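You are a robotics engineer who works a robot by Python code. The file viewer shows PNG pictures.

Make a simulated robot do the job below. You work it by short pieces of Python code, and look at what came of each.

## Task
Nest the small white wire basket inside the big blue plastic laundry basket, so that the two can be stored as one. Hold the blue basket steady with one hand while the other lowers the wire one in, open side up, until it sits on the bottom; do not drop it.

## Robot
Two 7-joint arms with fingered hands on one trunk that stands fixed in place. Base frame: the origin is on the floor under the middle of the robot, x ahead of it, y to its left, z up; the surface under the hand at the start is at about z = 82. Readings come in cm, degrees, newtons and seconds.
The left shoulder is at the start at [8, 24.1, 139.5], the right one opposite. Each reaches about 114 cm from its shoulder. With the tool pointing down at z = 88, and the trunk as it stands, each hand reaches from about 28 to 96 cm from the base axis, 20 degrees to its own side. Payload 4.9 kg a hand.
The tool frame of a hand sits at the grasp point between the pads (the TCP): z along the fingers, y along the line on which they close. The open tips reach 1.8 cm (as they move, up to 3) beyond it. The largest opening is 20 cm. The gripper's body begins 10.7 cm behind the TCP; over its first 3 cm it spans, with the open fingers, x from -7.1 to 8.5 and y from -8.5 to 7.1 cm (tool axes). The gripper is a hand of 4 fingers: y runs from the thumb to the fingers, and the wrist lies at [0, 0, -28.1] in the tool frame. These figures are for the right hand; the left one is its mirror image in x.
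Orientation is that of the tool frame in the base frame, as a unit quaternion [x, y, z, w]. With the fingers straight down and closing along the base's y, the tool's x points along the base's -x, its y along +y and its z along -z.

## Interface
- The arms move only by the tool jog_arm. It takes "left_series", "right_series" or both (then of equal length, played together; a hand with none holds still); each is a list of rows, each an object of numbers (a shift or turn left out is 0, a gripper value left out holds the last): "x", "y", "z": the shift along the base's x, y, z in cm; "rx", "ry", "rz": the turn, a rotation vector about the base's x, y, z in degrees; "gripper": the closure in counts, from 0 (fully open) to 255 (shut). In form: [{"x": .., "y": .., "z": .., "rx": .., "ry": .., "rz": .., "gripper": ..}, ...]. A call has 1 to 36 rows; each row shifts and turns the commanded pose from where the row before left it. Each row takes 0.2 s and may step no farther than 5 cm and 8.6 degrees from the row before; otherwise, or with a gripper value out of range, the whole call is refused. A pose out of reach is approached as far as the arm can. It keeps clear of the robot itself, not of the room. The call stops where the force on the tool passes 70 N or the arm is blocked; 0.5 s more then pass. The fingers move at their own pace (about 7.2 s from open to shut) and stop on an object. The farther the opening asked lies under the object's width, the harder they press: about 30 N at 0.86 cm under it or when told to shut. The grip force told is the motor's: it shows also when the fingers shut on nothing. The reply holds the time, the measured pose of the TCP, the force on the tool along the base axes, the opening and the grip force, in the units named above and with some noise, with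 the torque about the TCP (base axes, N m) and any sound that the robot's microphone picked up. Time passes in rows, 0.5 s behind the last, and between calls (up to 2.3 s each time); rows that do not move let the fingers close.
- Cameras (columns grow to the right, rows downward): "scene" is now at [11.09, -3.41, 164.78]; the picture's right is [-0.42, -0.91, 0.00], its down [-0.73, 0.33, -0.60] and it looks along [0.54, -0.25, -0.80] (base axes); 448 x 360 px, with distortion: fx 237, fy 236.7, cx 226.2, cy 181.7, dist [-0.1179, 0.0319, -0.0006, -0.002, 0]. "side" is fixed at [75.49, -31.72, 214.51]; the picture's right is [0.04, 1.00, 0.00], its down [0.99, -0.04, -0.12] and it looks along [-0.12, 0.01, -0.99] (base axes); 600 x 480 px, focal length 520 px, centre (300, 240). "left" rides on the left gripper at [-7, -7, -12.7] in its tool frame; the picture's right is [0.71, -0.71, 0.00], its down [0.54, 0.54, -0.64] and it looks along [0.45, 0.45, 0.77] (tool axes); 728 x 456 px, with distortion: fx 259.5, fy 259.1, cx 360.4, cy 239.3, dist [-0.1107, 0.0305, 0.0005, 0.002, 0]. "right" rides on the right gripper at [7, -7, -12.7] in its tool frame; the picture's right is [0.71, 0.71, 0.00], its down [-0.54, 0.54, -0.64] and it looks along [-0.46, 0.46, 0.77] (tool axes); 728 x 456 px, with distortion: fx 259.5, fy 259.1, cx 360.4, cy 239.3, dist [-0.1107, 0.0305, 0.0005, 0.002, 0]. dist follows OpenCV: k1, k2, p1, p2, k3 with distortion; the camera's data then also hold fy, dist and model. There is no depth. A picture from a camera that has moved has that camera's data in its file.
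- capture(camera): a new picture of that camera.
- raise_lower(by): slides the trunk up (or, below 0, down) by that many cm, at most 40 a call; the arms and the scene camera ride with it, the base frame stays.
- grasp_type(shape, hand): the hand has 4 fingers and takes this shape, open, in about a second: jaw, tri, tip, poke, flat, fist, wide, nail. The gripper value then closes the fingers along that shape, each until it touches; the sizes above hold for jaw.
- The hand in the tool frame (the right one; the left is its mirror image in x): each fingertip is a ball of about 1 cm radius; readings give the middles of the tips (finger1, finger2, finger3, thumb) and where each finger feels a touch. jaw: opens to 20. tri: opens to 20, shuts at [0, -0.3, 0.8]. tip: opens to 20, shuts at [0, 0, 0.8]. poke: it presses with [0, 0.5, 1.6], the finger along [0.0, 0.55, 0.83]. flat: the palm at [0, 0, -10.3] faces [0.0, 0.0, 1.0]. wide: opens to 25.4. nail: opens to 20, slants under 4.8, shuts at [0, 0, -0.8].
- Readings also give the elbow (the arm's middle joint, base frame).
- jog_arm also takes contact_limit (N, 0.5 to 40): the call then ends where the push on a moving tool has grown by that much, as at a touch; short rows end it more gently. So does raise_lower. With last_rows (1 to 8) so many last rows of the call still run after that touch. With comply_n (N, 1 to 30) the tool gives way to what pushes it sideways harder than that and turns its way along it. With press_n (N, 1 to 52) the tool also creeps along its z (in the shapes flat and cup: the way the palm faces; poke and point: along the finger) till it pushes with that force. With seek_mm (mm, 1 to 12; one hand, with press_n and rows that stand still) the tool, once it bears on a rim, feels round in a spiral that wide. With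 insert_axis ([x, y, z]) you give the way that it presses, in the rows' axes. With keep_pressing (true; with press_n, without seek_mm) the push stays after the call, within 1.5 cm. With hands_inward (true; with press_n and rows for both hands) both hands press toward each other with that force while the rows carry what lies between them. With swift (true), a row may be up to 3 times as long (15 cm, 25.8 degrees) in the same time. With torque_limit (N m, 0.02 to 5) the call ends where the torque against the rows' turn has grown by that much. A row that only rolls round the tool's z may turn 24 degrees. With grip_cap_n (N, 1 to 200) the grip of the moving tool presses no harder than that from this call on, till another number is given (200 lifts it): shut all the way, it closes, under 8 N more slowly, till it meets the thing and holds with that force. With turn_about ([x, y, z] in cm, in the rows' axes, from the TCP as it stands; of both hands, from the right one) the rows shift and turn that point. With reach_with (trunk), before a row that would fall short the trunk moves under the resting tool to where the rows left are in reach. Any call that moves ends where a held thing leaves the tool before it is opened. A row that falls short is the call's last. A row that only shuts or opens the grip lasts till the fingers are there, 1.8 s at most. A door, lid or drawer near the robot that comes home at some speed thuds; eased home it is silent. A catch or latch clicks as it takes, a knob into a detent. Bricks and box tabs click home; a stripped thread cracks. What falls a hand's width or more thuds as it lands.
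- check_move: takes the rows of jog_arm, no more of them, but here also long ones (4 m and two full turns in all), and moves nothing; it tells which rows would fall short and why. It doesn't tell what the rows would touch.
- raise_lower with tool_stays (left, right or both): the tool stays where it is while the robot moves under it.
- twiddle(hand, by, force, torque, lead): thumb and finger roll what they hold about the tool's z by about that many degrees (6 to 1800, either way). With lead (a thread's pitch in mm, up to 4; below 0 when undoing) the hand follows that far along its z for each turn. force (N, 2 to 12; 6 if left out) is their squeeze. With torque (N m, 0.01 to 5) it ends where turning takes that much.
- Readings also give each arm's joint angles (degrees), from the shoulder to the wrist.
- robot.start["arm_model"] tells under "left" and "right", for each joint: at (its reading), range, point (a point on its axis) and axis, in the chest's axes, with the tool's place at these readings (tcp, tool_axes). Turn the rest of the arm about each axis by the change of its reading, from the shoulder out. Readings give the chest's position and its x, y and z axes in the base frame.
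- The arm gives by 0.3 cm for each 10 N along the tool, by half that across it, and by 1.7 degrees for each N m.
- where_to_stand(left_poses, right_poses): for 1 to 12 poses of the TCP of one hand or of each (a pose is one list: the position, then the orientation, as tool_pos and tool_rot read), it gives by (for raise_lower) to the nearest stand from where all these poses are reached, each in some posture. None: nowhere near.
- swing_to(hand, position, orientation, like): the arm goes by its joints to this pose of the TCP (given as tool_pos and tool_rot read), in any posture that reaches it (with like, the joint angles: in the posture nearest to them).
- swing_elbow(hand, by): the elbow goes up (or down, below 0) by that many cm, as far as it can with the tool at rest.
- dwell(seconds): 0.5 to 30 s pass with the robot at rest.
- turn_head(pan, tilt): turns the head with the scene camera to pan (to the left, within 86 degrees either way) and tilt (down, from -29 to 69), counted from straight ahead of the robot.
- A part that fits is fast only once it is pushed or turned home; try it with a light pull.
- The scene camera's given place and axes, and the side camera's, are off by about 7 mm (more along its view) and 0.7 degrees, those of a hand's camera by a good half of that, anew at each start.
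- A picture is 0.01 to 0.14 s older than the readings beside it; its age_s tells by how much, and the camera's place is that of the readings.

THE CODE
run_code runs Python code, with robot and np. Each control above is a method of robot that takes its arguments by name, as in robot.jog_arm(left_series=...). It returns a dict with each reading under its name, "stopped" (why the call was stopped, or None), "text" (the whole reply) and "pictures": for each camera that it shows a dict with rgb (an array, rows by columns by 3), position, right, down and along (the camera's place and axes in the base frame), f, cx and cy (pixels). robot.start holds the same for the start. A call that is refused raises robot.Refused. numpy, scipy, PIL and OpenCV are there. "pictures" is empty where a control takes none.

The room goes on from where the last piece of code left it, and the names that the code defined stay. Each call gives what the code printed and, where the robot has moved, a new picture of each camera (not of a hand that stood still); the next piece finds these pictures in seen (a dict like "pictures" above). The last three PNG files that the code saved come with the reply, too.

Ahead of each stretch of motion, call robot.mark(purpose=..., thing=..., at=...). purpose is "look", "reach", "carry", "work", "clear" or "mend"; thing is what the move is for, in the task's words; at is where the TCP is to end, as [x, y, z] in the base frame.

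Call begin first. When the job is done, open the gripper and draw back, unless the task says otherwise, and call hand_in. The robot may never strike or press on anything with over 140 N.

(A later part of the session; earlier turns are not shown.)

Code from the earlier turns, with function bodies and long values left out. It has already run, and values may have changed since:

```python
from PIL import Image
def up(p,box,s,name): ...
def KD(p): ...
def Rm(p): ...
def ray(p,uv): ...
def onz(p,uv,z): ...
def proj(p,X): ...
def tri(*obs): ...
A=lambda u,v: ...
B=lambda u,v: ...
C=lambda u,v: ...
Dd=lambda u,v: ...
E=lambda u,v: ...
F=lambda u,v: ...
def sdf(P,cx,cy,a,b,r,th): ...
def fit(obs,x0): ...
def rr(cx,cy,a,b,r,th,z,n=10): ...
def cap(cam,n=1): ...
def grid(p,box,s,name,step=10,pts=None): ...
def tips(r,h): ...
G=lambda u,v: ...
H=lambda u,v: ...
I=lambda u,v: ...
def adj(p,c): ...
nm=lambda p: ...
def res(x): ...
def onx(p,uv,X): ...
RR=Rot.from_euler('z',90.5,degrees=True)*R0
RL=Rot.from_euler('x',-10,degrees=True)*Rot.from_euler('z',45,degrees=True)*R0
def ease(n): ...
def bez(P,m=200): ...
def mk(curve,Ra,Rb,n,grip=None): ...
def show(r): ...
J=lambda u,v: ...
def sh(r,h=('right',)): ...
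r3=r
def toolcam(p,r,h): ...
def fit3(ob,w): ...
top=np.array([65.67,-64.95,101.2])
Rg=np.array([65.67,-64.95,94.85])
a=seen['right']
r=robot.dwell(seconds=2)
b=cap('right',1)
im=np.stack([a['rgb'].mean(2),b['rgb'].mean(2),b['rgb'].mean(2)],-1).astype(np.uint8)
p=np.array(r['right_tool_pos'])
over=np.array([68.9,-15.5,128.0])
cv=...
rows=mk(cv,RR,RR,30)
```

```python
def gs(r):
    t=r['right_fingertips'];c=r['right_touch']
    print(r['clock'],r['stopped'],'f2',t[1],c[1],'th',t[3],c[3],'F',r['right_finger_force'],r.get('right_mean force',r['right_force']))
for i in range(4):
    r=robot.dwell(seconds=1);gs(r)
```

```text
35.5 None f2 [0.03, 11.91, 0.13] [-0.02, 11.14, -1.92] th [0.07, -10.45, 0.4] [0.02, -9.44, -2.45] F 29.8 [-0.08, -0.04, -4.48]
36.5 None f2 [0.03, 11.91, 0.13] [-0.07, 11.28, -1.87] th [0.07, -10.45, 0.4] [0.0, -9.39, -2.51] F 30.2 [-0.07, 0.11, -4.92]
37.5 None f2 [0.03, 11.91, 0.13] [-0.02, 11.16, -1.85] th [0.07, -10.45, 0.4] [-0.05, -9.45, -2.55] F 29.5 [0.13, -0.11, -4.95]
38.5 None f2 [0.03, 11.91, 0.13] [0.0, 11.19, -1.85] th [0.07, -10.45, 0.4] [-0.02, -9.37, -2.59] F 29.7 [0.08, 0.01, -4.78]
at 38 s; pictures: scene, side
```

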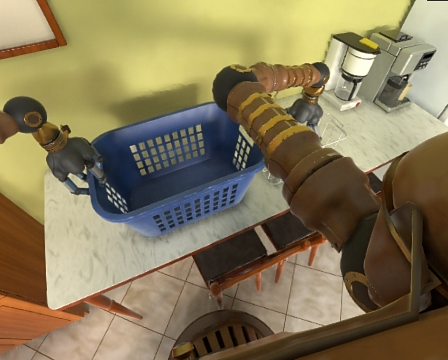

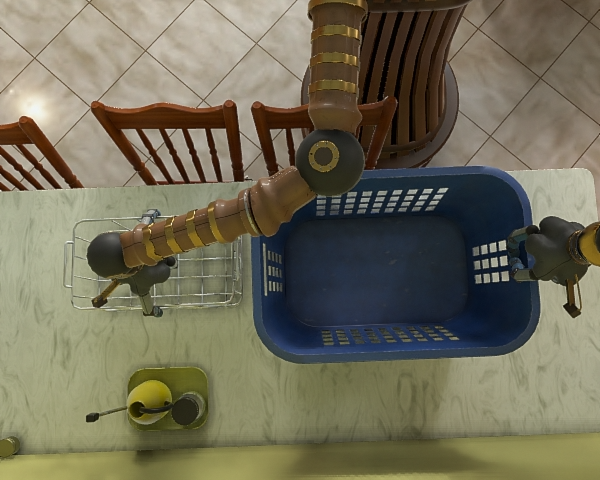

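```python
robot.mark(purpose='carry',thing='white wire basket, into the blue laundry basket',at=[68.5,-13.3,95.8])
p=np.array(r['right_tool_pos'])
over=np.array([68.5,-15.0,124.5]);zt=127.8
a1=np.array([p[0],p[1],120.5]);a2=np.array([p[0]+.5,p[1]+9,zt]);a3=np.array([68.2,-21,zt])
cv=np.r_[bez([p,a1],40),bez([a1,[p[0],p[1],zt],a2],40)[1:],bez([a2,a3],40)[1:],bez([a3,[68.5,-15.3,zt],over],40)[1:]]
rows=mk(cv,RR,RR,28)
r=robot.jog_arm(right_series=rows);sh(r,('right','left'));r8=r
```

```text
stopped None
clock: 45.3
left_tool_pos: [67.79, 14.21, 106.33]
left_tool_rot: [-0.38, 0.921, -0.081, -0.034]
left_force: [0.9, 0.7, 0.0]
left_ft_torque: [-0.08, 0.0, 0.03]
left_grip_width: 1.89
left_finger_force: 18.2
left_shape: jaw
left_fingertips: [[-2.37, 0.31, 0.56], [-0.29, 2.31, 0.54], [1.27, -0.06, 0.61], [0.02, -1.26, 0.68]]
left_touch: [[-1.99, -0.08, 0.52], [0.19, 1.84, 0.48], [0.75, 0.39, 0.51], [-0.35, -0.85, 0.56]]
left_joint angles: [43.5, 94.3, -100.2, 104.0, -83.1, 70.4, 13.4]
left_elbow: [42.82, 51.97, 142.05]
right_tool_pos: [68.37, -15.17, 124.52]
right_tool_rot: [0.711, -0.704, 0.0, 0.001]
right_force: [-1.0, -0.5, -5.1]
right_ft_torque: [0.0, -0.04, -0.02]
right_grip_width: 11.28
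right_finger_force: 30.5
right_shape: wide
right_fingertips: [[0.59, 0.04, 0.53], [0.03, 11.91, 0.13], [-0.69, 0.05, 0.64], [0.07, -10.45, 0.4]]
right_touch: [-, [0.05, 11.25, -1.83], -, [0.03, -9.41, -2.51]]
right_joint angles: [-56.9, 100.0, 81.9, 100.1, 78.9, 95.9, -45.1]
right_elbow: [35.57, 10.57, 147.77]
at 45 s; pictures: scene, right, side
```

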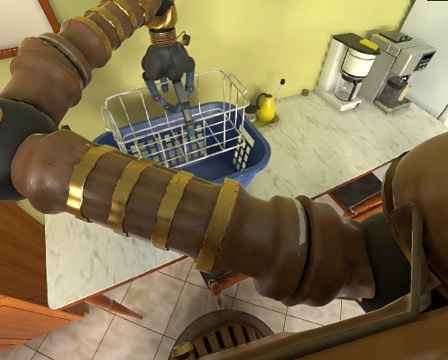

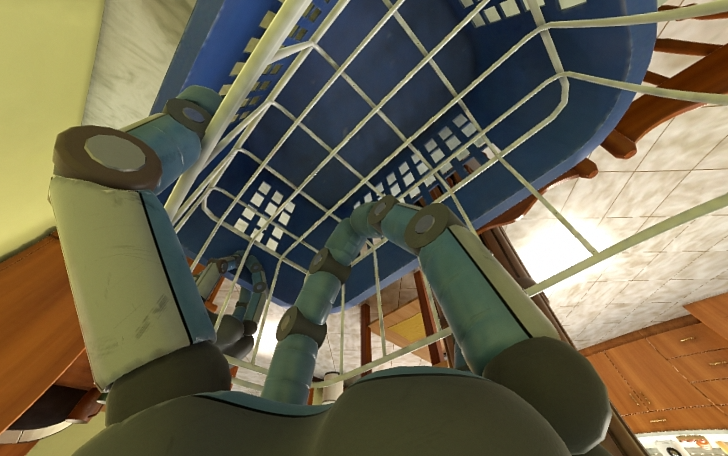

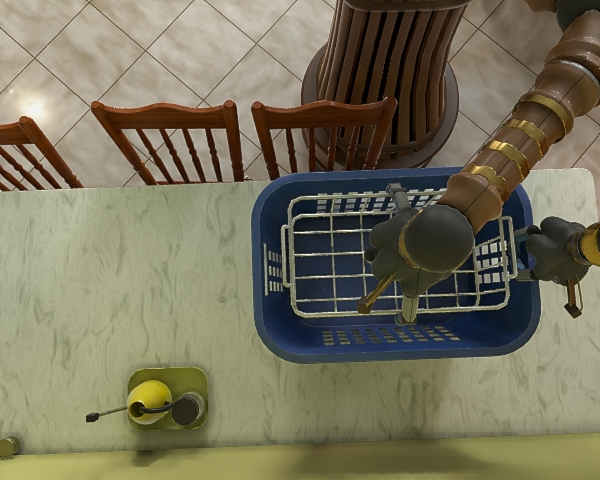

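```python
p=np.array(r['right_tool_pos']);low=np.array([68.5,-13.3,99.3])
rows=mk(bez([p,p+[0,0,-14],low]),RR,RR,13)
r=robot.jog_arm(right_series=rows);gs(r);print(r['right_tool_pos'])
if r['stopped'] is None and r['right_force'][2]<-3:
    r=robot.jog_arm(right_series=[dict(z=-.25)]*19,contact_limit=4.5);sh(r,('right','left'))
r9=r
```

```text
48.4 None f2 [0.03, 11.91, 0.13] [-0.01, 11.18, -1.82] th [0.07, -10.45, 0.4] [0.05, -9.38, -2.52] F 30.1 [0.7, -0.8, -4.5]
[68.42, -13.27, 99.28]
stopped stopped in row 16 (right hand): the force on the tool changed by as much as was asked; the commanded pose now lies on the row's line, as far along as the tool got
clock: 52.0
left_tool_pos: [67.78, 14.21, 106.32]
left_tool_rot: [-0.38, 0.921, -0.081, -0.034]
left_force: [0.9, 0.9, -0.1]
left_ft_torque: [-0.08, -0.01, 0.03]
left_grip_width: 1.9
left_finger_force: 17.6
left_shape: jaw
left_fingertips: [[-2.37, 0.31, 0.56], [-0.29, 2.31, 0.54], [1.27, -0.06, 0.61], [-0.04, -1.16, 0.74]]
left_touch: [[-2.03, -0.03, 0.51], [0.2, 1.78, 0.47], [0.69, 0.35, 0.46], [-0.44, -0.84, 0.6]]
left_joint angles: [43.6, 94.6, -99.9, 104.1, -82.8, 70.6, 13.5]
left_elbow: [43.25, 52.12, 141.79]
right_tool_pos: [68.38, -13.33, 96.03]
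right_tool_rot: [0.711, -0.703, -0.001, 0.001]
right_force: [0.3, -0.1, -5.7]
right_ft_torque: [0.0, 0.03, -0.02]
right_grip_width: 11.25
right_finger_force: 29.6
right_shape: wide
right_fingertips: [[0.59, 0.04, 0.53], [0.03, 11.91, 0.13], [-0.69, 0.05, 0.64], [0.07, -10.45, 0.4]]
right_touch: [-, [0.0, 11.22, -1.81], -, [-0.04, -9.42, -2.56]]
right_joint angles: [-57.3, 82.8, 101.9, 98.4, 99.1, 79.3, -43.3]
right_elbow: [35.17, 10.84, 132.75]
stopped in row 16 (right hand): the force on the tool changed by as much as was asked; the commanded pose now lies on the row's line, as far along as the tool got
at 52 s; pictures: scene, right, side
```

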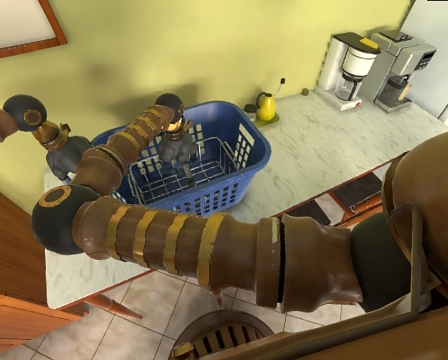

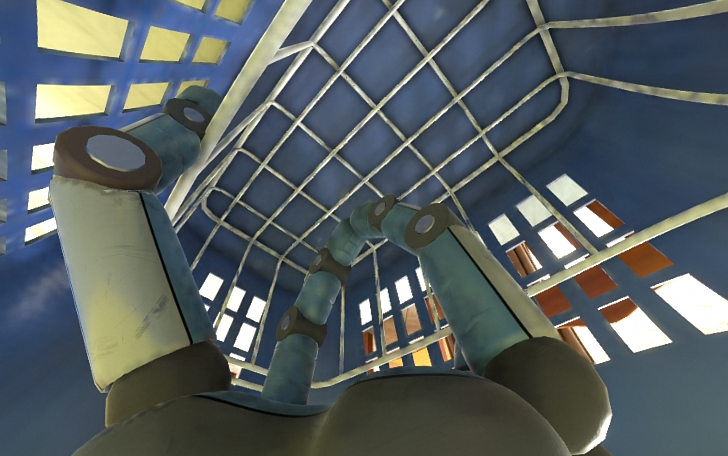

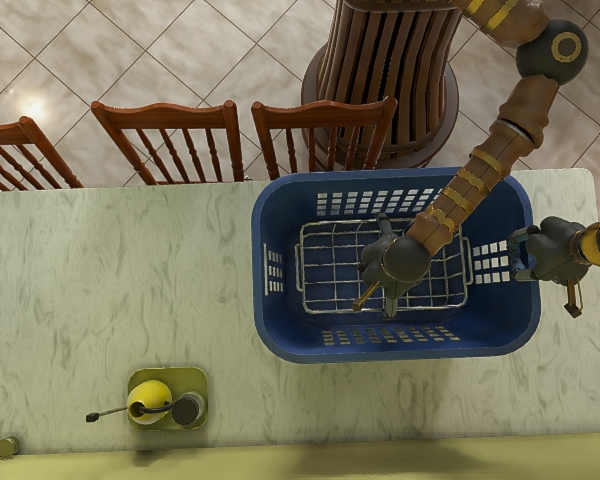

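```python
for dz in (.6,.3,.3,.3):
    r=robot.jog_arm(right_series=[dict(z=-dz/2)]*2+[{}]*3);gs(r);print(r['right_tool_pos'],r['right_ft_torque'])
    if r['stopped'] or r['right_mean force'][2]>-1.0:break
r10=r
```

```text
53.5 None f2 [0.03, 11.91, 0.13] [0.0, 11.22, -2.0] th [0.07, -10.45, 0.4] [0.05, -9.38, -2.49] F 29.8 [2.25, 0.13, 5.41]
[68.34, -13.32, 95.7] [0.02, 0.76, 0.05]
at 54 s; pictures: scene, side
```

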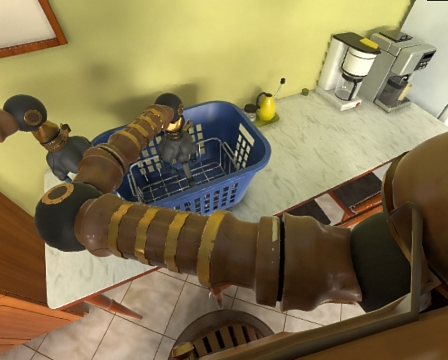

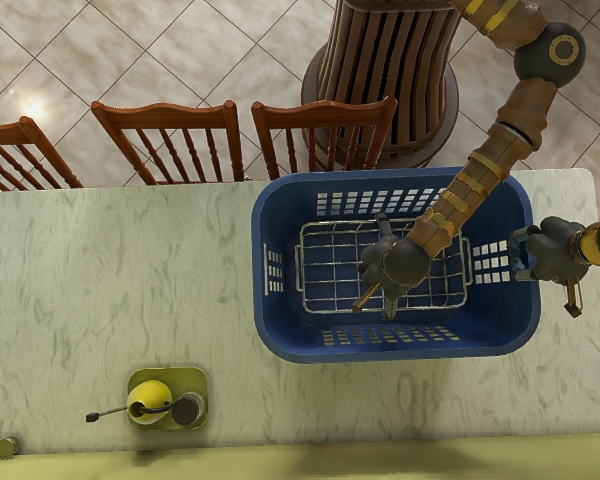

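```python
robot.mark(purpose='clear',thing='white wire basket',at=[66,-20,128])
rows=[dict(gripper=14)]*15+[dict(gripper=14,x=-.2)]*4
r=robot.jog_arm(right_series=rows);sh(r);r11=r
```

```text
stopped None
clock: 60.2
right_tool_pos: [67.7, -13.14, 95.17]
right_tool_rot: [0.711, -0.703, 0.0, 0.003]
right_force: [-0.4, -0.4, -0.2]
right_ft_torque: [-0.02, 0.01, 0.01]
right_grip_width: 24.26
right_finger_force: 0.2
right_shape: wide
right_fingertips: [[13.05, -0.01, -0.52], [0.0, 13.11, -0.49], [-12.98, -0.03, -0.4], [-0.01, -12.99, -0.59]]
right_joint angles: [-57.9, 82.5, 102.6, 99.3, 99.6, 78.9, -43.7]
right_elbow: [34.93, 11.22, 132.27]
at 60 s; pictures: scene, right, side
```

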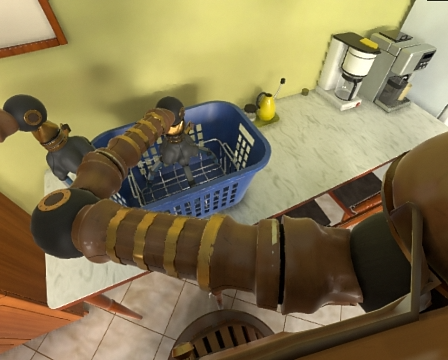

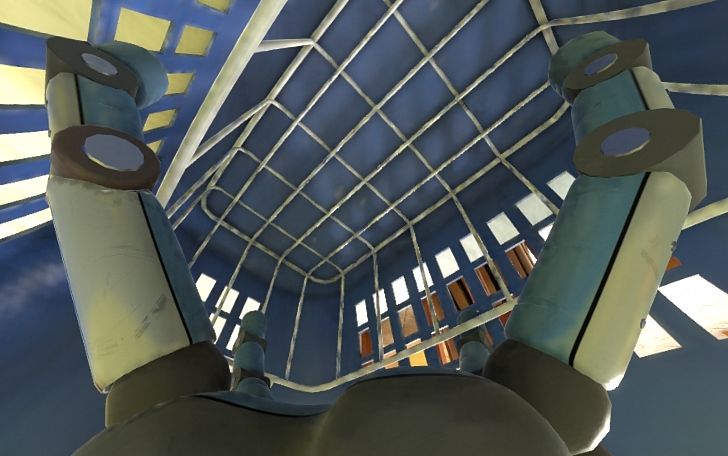

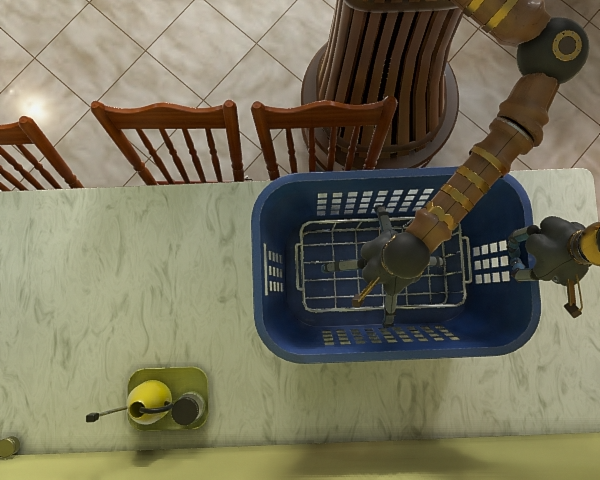

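```python
robot.mark(purpose='clear',thing='white wire basket and blue laundry basket',at=[66,-30,128])
p=np.array(r['right_tool_pos']);q=np.array(r['left_tool_pos'])
cv=np.r_[bez([p,p+[0,0,20]],40),bez([p+[0,0,20],[p[0],p[1],128],[66,-30,128]],40)[1:]]
Rr=mk(cv,RR,RR,20)+[{}]*3
Lr=[{}]*3+[dict(gripper=130)]*11+mk(bez([q,q+[0,3.2,18]]),RL,RL,9,grip=130)
r=robot.jog_arm(left_series=Lr,right_series=Rr);sh(r,('left','right'))
sdF=cap('side',3)
up(sdF,(230,140,600,380),3,'a.png')
```

```text
stopped None
clock: 65.8
left_tool_pos: [67.68, 17.22, 124.18]
left_tool_rot: [-0.38, 0.921, -0.079, -0.035]
left_force: [0.2, -0.1, 0.6]
left_ft_torque: [-0.01, 0.03, -0.04]
left_grip_width: 9.78
left_finger_force: 0.1
left_shape: jaw
left_fingertips: [[-5.86, -0.01, 0.87], [0.03, 5.85, 0.82], [5.98, -0.02, 0.84], [-0.03, -5.86, 0.73]]
left_joint angles: [48.0, 105.5, -86.7, 102.3, -68.5, 81.7, 9.2]
left_elbow: [39.78, 53.41, 151.18]
right_tool_pos: [65.97, -30.16, 128.14]
right_tool_rot: [0.711, -0.703, 0.0, 0.003]
right_force: [0.2, 0.5, -0.1]
right_ft_torque: [-0.01, 0.01, 0.04]
right_grip_width: 24.26
right_finger_force: 0.0
right_shape: wide
right_fingertips: [[13.05, -0.01, -0.52], [0.0, 13.01, -0.49], [-12.98, -0.03, -0.4], [-0.01, -12.99, -0.59]]
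right_joint angles: [-44.7, 105.2, 80.7, 102.6, 73.0, 95.4, -60.6]
right_elbow: [41.58, 3.19, 151.3]
at 66 s; pictures: scene, right, left, side, a.png
```

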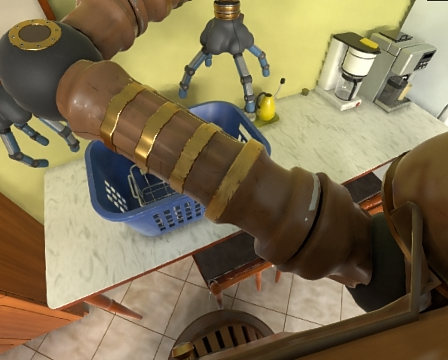

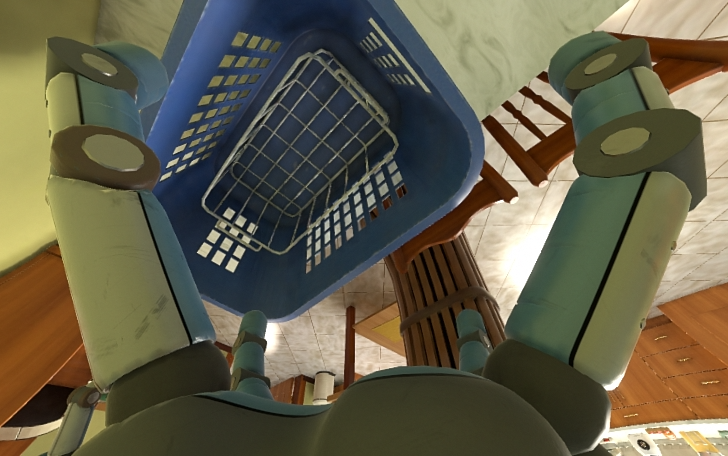

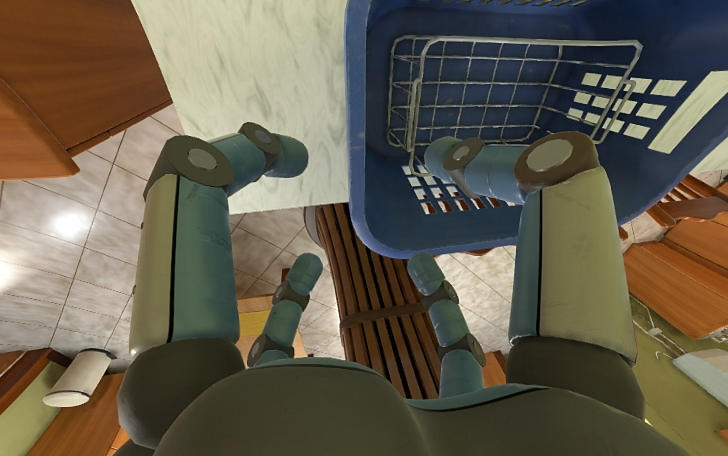

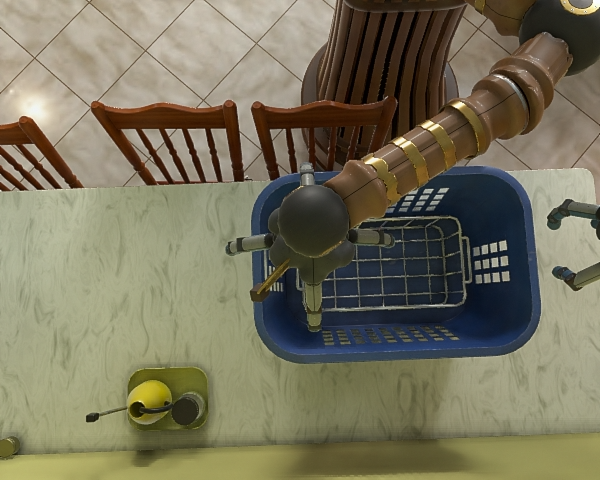

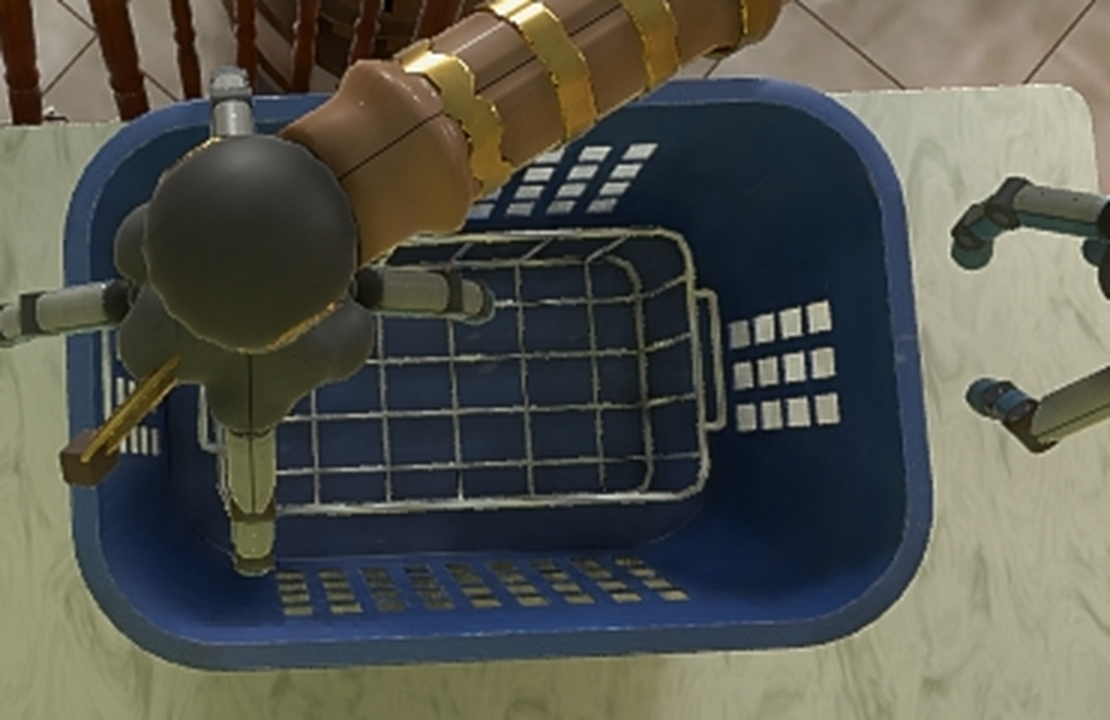

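Request:
hand_in()

```text
Handed in.
```

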